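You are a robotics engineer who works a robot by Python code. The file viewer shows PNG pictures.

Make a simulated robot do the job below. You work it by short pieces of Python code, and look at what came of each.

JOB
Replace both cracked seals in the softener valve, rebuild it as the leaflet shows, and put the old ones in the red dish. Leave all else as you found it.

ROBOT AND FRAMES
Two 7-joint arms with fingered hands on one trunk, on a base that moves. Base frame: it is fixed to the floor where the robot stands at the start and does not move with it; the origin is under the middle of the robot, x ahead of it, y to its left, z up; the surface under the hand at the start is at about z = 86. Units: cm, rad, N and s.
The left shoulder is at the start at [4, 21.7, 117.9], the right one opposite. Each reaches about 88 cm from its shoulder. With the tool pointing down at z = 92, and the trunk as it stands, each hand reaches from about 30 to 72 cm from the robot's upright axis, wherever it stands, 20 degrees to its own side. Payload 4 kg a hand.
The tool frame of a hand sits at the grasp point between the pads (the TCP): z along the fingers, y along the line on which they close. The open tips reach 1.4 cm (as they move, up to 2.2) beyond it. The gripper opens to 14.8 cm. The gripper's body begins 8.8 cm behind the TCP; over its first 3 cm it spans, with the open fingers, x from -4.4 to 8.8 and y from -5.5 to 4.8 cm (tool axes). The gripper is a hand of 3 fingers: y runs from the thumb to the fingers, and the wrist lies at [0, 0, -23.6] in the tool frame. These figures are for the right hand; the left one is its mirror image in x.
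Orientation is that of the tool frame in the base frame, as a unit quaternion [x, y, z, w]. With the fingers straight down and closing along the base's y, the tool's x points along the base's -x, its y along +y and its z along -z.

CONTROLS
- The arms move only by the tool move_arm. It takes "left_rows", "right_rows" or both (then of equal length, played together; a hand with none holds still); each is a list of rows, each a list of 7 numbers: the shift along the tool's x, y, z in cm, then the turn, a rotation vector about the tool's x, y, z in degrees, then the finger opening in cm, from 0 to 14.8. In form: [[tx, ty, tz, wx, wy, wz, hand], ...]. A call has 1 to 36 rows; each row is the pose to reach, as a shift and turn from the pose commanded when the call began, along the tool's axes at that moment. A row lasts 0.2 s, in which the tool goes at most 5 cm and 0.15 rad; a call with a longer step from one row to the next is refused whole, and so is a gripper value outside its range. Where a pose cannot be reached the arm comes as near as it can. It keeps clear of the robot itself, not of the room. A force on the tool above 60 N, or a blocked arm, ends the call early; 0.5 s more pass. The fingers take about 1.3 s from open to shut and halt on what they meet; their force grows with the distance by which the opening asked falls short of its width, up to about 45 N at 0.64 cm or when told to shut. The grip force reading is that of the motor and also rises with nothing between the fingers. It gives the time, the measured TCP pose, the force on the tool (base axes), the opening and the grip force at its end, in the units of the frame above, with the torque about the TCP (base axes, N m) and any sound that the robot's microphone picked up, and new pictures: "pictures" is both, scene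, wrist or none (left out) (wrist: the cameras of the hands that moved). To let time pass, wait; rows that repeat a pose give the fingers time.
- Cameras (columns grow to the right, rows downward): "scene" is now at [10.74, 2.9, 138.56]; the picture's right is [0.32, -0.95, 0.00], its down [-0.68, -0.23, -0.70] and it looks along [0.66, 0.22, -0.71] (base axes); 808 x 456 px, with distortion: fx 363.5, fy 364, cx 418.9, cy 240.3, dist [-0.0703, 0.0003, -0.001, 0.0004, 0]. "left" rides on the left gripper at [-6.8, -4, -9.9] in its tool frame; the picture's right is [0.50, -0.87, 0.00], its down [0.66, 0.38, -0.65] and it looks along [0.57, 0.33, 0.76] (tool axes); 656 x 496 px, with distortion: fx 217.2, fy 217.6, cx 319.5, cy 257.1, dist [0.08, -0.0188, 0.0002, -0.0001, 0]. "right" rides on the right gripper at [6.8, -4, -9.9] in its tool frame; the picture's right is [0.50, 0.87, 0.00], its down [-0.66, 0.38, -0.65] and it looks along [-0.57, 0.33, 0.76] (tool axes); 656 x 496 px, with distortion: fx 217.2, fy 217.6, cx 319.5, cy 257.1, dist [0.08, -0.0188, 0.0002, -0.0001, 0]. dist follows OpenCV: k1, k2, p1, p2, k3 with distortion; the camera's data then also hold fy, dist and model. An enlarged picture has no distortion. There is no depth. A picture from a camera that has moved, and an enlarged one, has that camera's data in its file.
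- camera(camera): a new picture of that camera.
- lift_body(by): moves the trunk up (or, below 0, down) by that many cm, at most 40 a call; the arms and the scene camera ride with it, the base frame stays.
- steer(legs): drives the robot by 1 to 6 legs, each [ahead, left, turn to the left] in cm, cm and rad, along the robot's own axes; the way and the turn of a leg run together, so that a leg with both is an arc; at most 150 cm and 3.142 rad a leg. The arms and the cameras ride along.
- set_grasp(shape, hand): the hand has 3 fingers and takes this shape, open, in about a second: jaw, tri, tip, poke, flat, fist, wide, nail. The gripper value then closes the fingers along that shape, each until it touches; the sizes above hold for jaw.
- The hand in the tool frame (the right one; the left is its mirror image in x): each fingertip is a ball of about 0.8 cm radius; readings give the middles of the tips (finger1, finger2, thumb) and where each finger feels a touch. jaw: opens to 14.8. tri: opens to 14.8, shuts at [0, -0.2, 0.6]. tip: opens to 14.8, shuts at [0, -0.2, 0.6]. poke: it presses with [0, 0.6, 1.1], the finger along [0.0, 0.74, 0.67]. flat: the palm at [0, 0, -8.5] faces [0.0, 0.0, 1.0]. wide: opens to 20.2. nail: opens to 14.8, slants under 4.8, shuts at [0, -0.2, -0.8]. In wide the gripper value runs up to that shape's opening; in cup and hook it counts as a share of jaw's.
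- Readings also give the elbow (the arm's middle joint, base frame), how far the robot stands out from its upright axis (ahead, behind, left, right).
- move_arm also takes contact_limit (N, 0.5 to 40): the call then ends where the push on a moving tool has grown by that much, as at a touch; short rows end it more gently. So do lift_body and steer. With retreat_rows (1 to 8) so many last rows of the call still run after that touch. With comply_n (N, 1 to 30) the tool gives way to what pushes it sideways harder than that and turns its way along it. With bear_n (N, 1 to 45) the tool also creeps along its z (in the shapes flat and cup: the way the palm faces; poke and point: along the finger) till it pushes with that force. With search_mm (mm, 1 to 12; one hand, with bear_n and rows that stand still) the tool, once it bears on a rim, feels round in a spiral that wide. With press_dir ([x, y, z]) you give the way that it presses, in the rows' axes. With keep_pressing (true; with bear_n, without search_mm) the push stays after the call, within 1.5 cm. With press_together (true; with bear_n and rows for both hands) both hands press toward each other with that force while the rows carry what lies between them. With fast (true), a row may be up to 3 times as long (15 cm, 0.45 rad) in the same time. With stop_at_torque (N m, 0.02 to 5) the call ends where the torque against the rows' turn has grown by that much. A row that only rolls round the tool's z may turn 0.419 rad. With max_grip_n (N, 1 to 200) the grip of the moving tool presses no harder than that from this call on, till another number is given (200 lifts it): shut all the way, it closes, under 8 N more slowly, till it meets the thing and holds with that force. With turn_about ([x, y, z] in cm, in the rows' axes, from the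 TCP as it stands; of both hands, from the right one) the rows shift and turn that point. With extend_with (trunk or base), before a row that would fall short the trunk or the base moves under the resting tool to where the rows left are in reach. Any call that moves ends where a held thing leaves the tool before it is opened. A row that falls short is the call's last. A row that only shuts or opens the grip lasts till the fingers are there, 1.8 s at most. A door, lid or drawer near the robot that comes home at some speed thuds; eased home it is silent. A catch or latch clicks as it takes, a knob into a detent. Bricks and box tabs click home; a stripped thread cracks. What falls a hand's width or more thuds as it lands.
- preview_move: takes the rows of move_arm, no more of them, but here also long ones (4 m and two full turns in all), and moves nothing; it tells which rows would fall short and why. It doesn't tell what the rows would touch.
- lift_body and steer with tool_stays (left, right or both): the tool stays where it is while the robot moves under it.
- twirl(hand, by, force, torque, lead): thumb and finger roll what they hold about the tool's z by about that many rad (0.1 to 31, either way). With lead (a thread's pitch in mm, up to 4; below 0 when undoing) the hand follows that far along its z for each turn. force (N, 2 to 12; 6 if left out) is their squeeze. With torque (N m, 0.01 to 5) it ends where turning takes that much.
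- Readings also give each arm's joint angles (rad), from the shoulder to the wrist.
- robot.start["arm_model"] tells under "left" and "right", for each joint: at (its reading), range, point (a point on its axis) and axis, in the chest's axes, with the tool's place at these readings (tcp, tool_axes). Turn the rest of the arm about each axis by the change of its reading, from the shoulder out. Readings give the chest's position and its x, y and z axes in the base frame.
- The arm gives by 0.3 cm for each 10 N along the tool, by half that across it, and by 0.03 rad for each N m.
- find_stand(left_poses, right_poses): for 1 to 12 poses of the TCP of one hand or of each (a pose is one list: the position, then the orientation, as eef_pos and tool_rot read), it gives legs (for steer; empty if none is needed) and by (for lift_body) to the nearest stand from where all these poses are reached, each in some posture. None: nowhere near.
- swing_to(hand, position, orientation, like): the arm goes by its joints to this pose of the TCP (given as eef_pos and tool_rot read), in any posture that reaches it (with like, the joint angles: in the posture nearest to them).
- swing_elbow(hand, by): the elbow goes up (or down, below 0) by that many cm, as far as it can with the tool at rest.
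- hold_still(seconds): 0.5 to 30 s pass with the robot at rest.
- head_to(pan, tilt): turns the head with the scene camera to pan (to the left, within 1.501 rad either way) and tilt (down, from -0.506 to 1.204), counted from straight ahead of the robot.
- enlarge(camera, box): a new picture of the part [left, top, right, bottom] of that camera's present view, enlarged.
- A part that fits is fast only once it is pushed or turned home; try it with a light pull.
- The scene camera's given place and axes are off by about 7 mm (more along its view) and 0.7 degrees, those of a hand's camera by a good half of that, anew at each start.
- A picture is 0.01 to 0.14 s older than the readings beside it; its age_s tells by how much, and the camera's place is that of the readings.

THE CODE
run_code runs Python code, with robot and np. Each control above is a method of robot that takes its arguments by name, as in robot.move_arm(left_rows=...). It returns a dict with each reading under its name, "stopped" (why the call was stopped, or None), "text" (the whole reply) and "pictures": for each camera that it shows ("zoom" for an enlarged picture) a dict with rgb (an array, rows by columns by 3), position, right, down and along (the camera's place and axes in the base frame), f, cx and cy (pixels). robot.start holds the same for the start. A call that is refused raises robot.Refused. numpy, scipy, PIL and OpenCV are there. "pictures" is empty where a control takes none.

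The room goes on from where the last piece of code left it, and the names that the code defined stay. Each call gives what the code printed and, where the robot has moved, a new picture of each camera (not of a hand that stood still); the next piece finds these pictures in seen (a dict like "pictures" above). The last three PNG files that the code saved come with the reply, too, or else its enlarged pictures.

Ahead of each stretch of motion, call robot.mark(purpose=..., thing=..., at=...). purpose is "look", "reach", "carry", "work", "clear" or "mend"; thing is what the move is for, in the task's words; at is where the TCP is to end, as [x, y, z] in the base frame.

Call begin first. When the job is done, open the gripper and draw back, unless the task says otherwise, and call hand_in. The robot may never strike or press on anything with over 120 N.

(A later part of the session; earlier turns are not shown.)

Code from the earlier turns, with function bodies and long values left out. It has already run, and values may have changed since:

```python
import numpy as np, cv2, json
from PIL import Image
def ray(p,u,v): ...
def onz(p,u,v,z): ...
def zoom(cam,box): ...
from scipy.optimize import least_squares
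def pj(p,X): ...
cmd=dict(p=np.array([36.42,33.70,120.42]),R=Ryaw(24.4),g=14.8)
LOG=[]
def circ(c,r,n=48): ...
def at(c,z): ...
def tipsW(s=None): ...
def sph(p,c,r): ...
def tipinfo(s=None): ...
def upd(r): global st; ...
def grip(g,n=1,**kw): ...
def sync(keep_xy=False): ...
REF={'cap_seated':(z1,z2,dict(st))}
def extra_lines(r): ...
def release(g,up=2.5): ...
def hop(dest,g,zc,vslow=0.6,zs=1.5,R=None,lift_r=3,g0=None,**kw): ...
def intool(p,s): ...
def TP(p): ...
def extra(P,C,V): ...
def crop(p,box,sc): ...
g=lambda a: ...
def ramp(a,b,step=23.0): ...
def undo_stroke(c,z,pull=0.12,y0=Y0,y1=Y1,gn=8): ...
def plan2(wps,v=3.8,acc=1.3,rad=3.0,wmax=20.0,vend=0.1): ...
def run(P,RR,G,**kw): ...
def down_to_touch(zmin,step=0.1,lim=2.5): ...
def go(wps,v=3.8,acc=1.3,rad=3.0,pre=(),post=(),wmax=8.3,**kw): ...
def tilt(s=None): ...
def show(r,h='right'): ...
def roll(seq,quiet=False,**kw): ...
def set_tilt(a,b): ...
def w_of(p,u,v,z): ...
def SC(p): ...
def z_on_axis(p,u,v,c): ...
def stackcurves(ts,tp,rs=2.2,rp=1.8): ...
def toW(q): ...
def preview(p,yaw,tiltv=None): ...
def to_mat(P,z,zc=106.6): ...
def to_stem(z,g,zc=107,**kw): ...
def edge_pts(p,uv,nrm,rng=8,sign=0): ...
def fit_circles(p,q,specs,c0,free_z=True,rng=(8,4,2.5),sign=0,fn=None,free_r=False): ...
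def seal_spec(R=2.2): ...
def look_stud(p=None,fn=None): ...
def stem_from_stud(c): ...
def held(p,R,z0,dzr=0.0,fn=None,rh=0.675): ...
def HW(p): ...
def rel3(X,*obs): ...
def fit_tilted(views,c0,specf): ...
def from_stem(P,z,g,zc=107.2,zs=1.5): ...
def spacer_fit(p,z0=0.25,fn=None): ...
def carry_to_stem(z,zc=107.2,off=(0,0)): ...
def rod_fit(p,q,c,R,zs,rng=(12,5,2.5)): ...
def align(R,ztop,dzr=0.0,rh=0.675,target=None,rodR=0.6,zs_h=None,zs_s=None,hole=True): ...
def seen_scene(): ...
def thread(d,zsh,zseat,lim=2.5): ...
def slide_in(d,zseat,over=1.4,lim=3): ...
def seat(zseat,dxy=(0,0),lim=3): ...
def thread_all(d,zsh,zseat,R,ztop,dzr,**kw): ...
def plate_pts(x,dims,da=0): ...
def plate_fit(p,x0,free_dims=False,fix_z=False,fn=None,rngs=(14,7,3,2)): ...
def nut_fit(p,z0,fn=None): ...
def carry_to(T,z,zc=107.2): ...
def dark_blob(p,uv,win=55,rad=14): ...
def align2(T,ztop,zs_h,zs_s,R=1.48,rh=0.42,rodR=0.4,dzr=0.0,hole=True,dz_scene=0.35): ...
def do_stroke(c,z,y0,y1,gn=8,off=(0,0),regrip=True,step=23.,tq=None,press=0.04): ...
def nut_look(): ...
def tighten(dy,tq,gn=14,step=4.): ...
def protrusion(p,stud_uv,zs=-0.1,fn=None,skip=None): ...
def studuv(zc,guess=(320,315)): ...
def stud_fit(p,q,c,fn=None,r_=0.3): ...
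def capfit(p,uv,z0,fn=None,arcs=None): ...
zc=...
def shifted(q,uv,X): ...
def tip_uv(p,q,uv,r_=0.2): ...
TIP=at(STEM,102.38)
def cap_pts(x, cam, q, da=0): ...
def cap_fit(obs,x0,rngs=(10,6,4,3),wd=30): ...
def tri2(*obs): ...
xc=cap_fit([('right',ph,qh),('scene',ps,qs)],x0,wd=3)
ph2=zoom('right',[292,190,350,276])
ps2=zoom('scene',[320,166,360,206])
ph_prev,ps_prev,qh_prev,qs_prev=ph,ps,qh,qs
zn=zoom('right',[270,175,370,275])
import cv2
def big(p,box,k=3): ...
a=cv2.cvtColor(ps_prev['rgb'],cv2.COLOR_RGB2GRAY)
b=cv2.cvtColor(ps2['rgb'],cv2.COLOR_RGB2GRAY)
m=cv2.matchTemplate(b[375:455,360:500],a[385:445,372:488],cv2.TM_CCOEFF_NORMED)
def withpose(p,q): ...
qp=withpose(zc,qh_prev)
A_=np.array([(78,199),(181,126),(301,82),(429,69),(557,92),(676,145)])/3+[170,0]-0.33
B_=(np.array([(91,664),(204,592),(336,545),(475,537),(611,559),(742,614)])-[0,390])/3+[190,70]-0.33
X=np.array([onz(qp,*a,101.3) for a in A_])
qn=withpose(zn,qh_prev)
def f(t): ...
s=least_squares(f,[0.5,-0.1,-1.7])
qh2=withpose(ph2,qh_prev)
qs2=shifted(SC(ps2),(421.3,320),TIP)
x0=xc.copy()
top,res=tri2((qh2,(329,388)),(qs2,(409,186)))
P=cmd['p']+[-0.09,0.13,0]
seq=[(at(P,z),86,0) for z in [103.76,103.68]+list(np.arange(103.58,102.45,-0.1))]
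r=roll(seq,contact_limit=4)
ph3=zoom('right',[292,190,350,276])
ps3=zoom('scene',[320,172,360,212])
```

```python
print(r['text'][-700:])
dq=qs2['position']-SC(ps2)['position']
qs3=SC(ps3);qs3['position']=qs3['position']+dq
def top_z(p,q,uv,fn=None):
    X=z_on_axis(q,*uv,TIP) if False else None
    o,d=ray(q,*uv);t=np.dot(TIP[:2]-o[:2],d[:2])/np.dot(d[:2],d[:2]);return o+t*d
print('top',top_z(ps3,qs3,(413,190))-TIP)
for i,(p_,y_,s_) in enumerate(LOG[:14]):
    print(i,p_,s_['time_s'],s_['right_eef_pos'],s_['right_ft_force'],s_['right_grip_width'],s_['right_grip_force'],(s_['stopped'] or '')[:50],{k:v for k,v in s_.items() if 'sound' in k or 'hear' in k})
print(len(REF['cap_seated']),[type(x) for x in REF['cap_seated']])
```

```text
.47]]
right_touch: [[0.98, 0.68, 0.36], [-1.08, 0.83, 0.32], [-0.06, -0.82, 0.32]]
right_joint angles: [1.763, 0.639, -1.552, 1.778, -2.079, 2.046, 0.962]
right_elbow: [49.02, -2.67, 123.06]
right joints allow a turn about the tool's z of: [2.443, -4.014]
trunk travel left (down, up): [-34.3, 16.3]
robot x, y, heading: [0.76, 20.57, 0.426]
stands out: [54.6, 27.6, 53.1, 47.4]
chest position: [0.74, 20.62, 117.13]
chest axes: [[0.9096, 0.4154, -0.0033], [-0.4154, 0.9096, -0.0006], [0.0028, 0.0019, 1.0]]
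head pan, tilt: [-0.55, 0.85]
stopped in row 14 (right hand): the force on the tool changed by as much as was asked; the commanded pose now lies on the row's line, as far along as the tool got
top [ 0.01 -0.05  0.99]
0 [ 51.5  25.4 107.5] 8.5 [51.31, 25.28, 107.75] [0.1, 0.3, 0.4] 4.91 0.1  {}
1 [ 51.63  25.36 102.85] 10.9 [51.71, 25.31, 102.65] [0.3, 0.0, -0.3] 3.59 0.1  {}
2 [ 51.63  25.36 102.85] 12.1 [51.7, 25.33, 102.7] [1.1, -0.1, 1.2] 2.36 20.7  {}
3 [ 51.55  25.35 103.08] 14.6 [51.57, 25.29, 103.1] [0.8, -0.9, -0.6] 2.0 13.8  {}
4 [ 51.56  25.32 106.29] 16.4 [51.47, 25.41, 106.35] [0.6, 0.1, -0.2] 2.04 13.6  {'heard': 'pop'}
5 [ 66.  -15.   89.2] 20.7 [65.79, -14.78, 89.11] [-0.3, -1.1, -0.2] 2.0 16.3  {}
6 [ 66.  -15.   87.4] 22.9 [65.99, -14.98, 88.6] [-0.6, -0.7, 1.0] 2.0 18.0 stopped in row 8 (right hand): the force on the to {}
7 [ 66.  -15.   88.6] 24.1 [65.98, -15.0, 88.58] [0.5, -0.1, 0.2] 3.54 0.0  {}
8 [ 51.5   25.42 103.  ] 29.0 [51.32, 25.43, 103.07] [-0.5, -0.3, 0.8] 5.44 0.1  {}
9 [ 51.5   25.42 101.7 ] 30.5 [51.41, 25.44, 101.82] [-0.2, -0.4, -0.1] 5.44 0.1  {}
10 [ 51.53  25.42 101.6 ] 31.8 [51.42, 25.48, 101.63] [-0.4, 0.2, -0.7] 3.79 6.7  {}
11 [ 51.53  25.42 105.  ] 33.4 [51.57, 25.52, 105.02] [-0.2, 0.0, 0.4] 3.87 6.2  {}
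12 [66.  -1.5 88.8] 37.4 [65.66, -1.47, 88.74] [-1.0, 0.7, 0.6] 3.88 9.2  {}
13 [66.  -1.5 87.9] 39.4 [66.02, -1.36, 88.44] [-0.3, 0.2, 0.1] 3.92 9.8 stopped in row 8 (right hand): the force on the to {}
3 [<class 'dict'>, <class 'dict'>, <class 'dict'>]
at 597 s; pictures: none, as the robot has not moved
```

```python
P=cmd['p']+[-0.04,0.0,0]
seq=[(at(P,z),86,0) for z in np.arange(cmd['p'][2]-0.08,101.85,-0.08)]
r=roll(seq,contact_limit=15)
if r['stopped']: sync(True)
print(r.get('heard'));tipinfo()
ph4=zoom('right',[292,190,350,276]);ps4=zoom('scene',[320,172,360,212])
Image.fromarray(g(ph4['rgb'])).save('a.png');Image.fromarray(g(ps4['rgb'])).save('b.png')
print(REF['cap_seated'][1].keys());Image.fromarray(g(REF['cap_seated'][1]['rgb'])).save('c.png')
```

```text
stopped: None | t 599.5 | pos [51.85, 25.3, 102.63] | yaw 85.9 tilt [0.34 0.31] | F [0.9, -3.9, 12.5] | M [-0.04, -0.14, 0.0] | w 1.88 | gf 19.9
   rows 9 cmd [ 52.04  25.39 101.92] d [-0.19 -0.09  0.71] meanF None j7 0.97
   >> ['heard: snap']
snap
   tips [[1.39, 0.85, 0.53], [-1.52, 1.01, 0.4], [0.06, -1.17, 0.47]] centre tool [-0.1   0.38] dia 1.52 world [ 51.48  25.42 102.16] {'right_touch': [[1.08, 0.62, 0.43], [-1.04, 0.79, 0.28], [0.01, -0.99, 0.84]]}
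dict_keys(['position', 'right', 'down', 'along', 'f', 'cx', 'cy', 'age_s', 'rgb'])
at 599 s; pictures: scene, a.png, b.png, c.png
```

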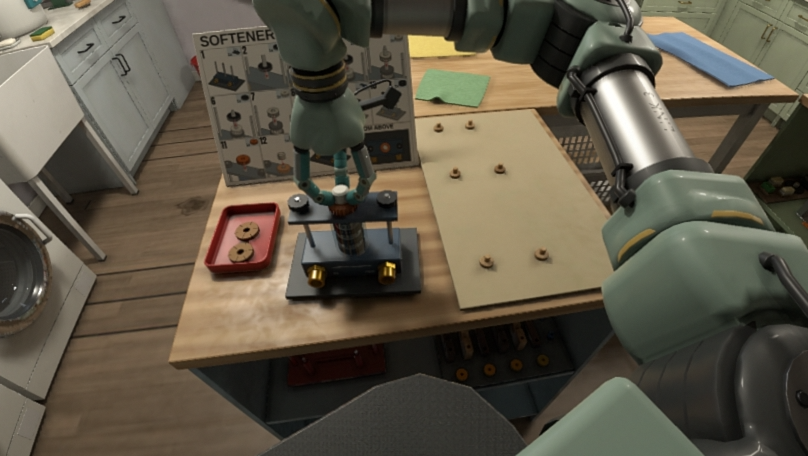

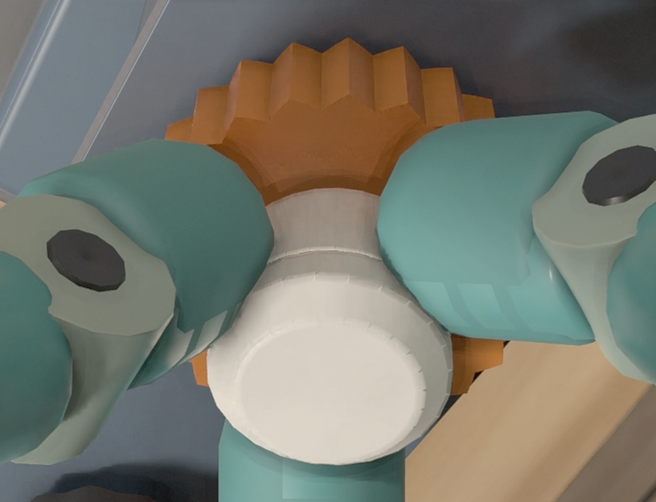

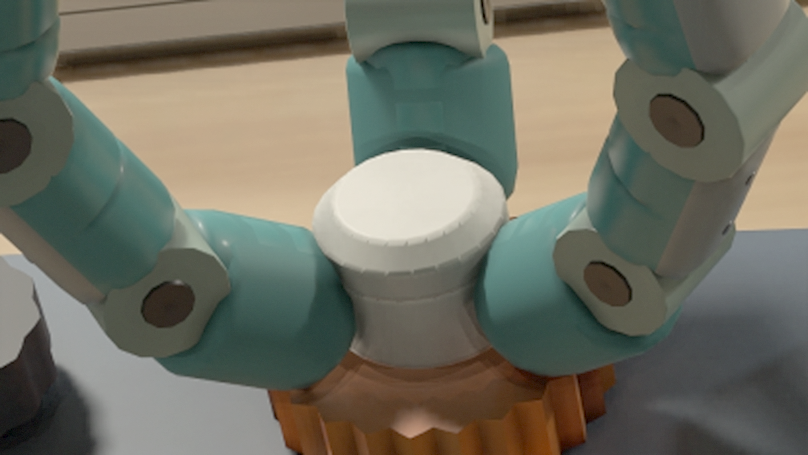

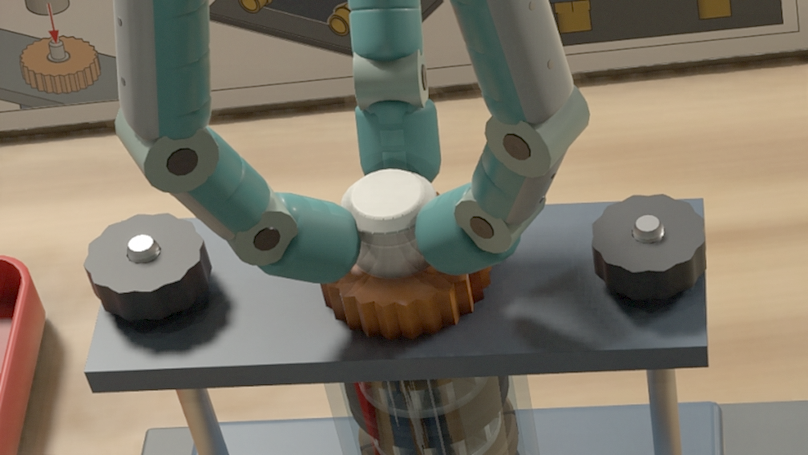

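```python
P=cmd['p']+[-0.03,0.0,0]
seq=[(at(P,z),86,0) for z in [102.2,102.45,102.6,102.7,102.72,102.72,102.72,102.72]]
r=roll(seq)
print(r.get('heard'),r.get('right_mean force'));tipinfo()
ps5=zoom('scene',[320,172,360,212]);Image.fromarray(g(ps5['rgb'])).save('b.png')
ph5=zoom('right',[292,190,350,276]);Image.fromarray(g(ph5['rgb'])).save('a.png')
```

```text
stopped: None | t 601.1 | pos [51.81, 25.27, 102.66] | yaw 85.9 tilt [0.17 0.16] | F [3.1, 0.3, -2.4] | M [0.02, -0.14, 0.01] | w 1.88 | gf 19.7
   rows 8 cmd [ 52.01  25.39 102.72] d [-0.2  -0.12 -0.06] meanF [2.5, -0.29, -1.79] j7 0.974
None [2.5, -0.29, -1.79]
   tips [[1.39, 0.85, 0.53], [-1.66, 1.01, 0.53], [0.06, -1.17, 0.47]] centre tool [-0.16  0.42] dia 1.62 world [ 51.4   25.46 102.15] {'right_touch': [[1.01, 0.77, 0.46], [-1.15, 0.8, 0.32], [-0.06, -0.94, 0.56]]}
at 601 s; pictures: scene, b.png, a.png
```

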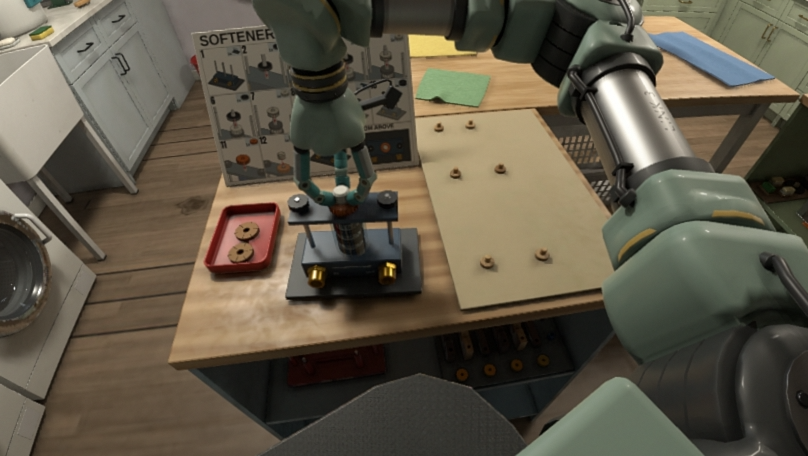

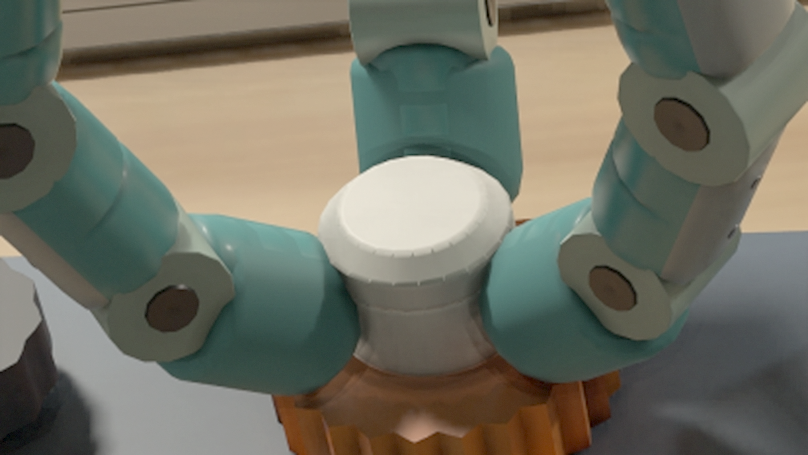

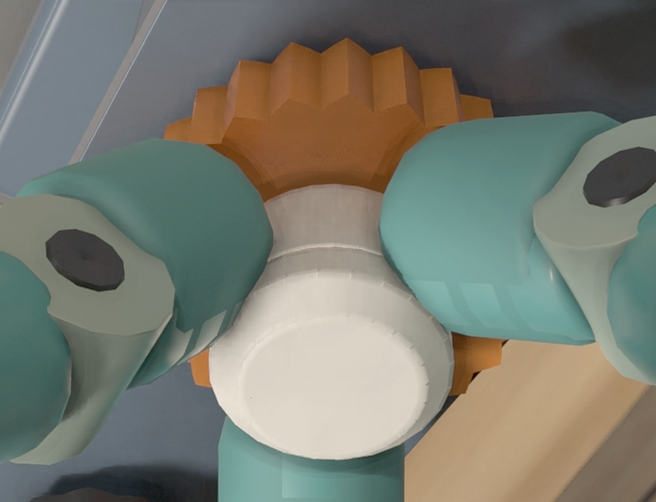

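```python
robot.mark(purpose="clear",thing="white cap",at=[46.0,-2.0,114.0])
P=cmd['p'].copy()
r=roll([(at(P,102.65),86,4.2)]*2,quiet=True)
S=np.array([51.8,25.38,0])
wps=[dict(p=at(S,104.6),r=0,v=1.5),dict(p=at(S,111.0),r=5,g=6),dict(p=np.array([46.0,-2.0,114.0]),g=9)]
r=go(wps)
z2=zoom('scene',[275,170,425,305]);Image.fromarray(g(z2['rgb'])).save('a.png')
z3=zoom('scene',[195,190,295,285]);Image.fromarray(g(z3['rgb'])).save('b.png')
z4=zoom('scene',[300,172,390,232]);Image.fromarray(g(z4['rgb'])).save('c.png')
```

```text
stopped: None | t 606.7 | pos [45.84, -2.23, 113.89] | yaw 86.0 tilt [0.01 0.32] | F [-0.5, -0.5, -0.2] | M [0.0, 0.01, 0.01] | w 8.84 | gf 0.0
   rows 14 cmd [ 46.  -2. 114.] d [-0.16 -0.23 -0.11] meanF None j7 0.291
at 607 s; pictures: scene, right, a.png, b.png, c.png
```

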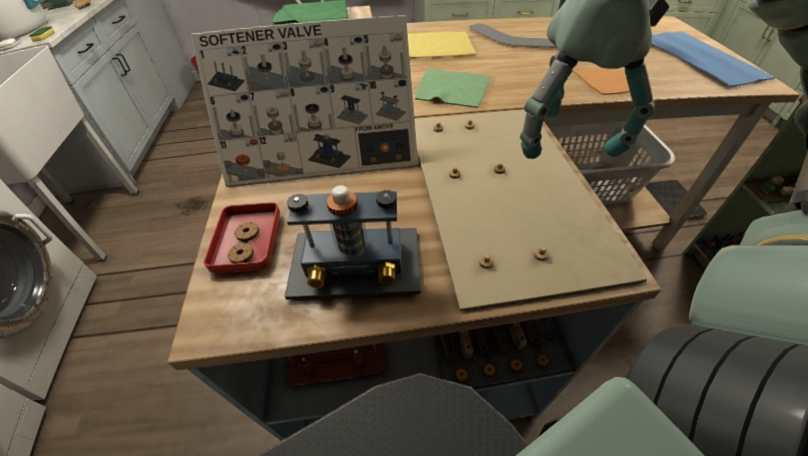

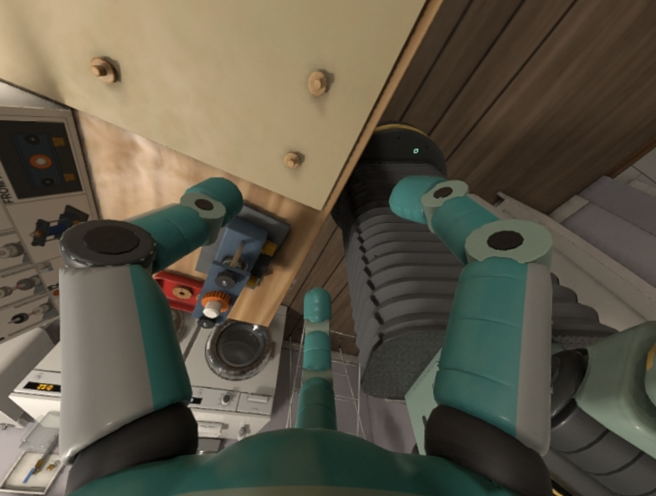

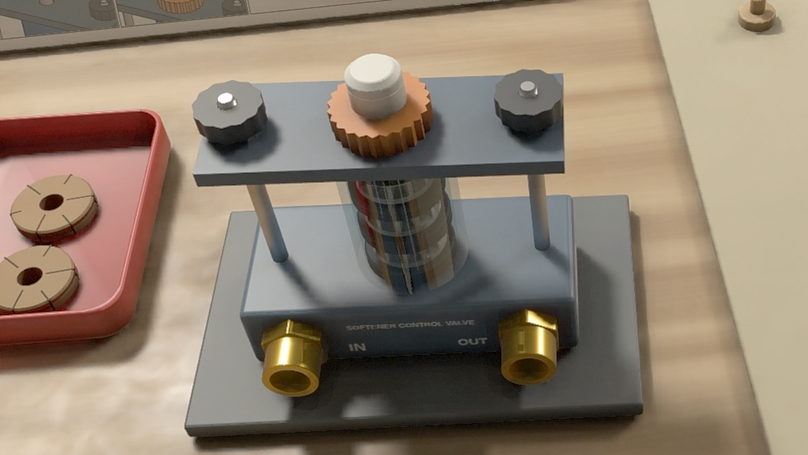

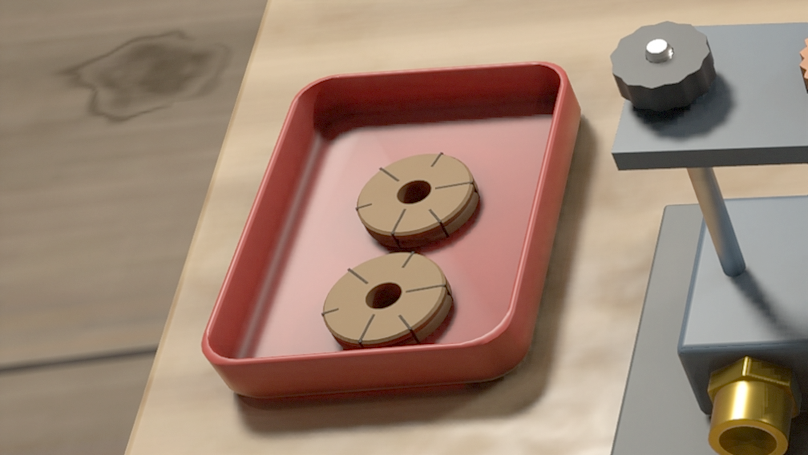

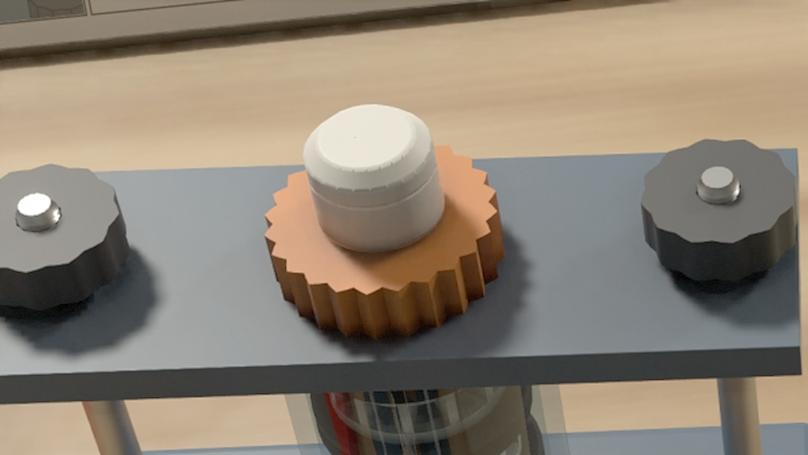

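```python
def cap_h(p,uL,uR,uC):
    q=SC(p);L=onz(q,*uL,101.78);R_=onz(q,*uR,101.78);m=(L+R_)/2
    o,d=ray(q,*uC);t=np.dot(m[:2]-o[:2],d[:2])/np.dot(d[:2],d[:2]);X=o+t*d;return X-m
print('start',cap_h(REF['cap_seated'][1],(141,243),(647,223),(389,193)))
print('now  ',cap_h(z4,(34,205),(717,178),(369,138)))
Image.fromarray(robot.start['pictures']['scene']['rgb']).save('a.png')
z5=zoom('scene',[195,15,420,190]);Image.fromarray(g(z5['rgb'])).save('b.png')
z6=zoom('right',[185,195,300,335]);Image.fromarray(g(z6['rgb'])).save('c.png')
```

```text
start [ 0.01 -0.05  1.35]
now   [ 0.01 -0.06  1.32]
at 607 s; pictures: a.png, b.png, c.png
```

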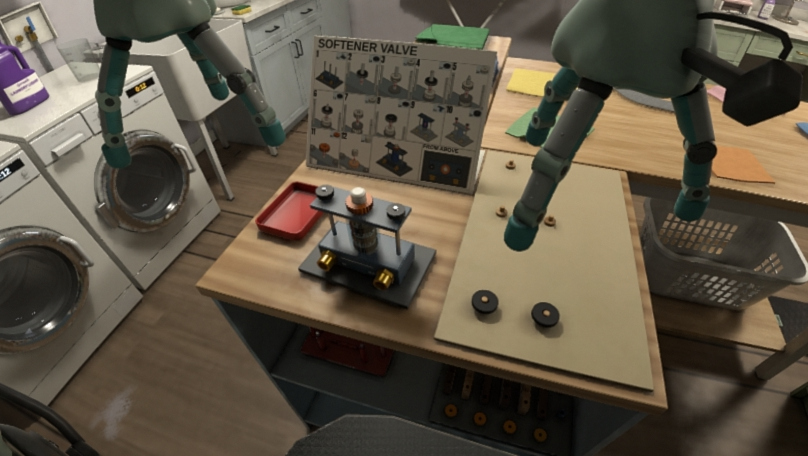

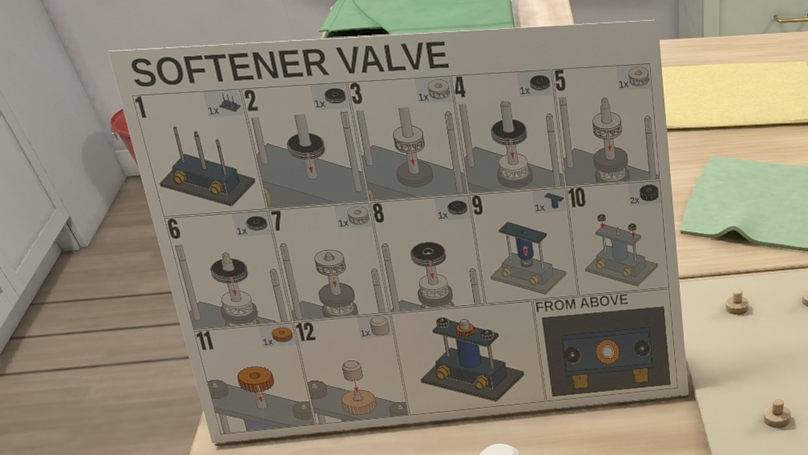

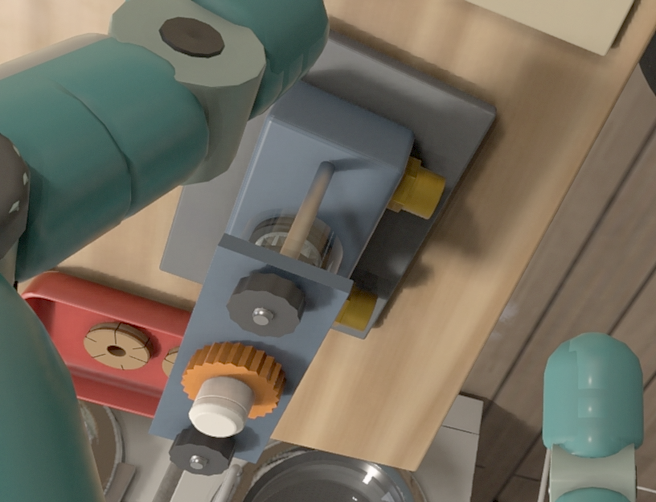

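Request:
hand_in()

```text
Handed in.
```

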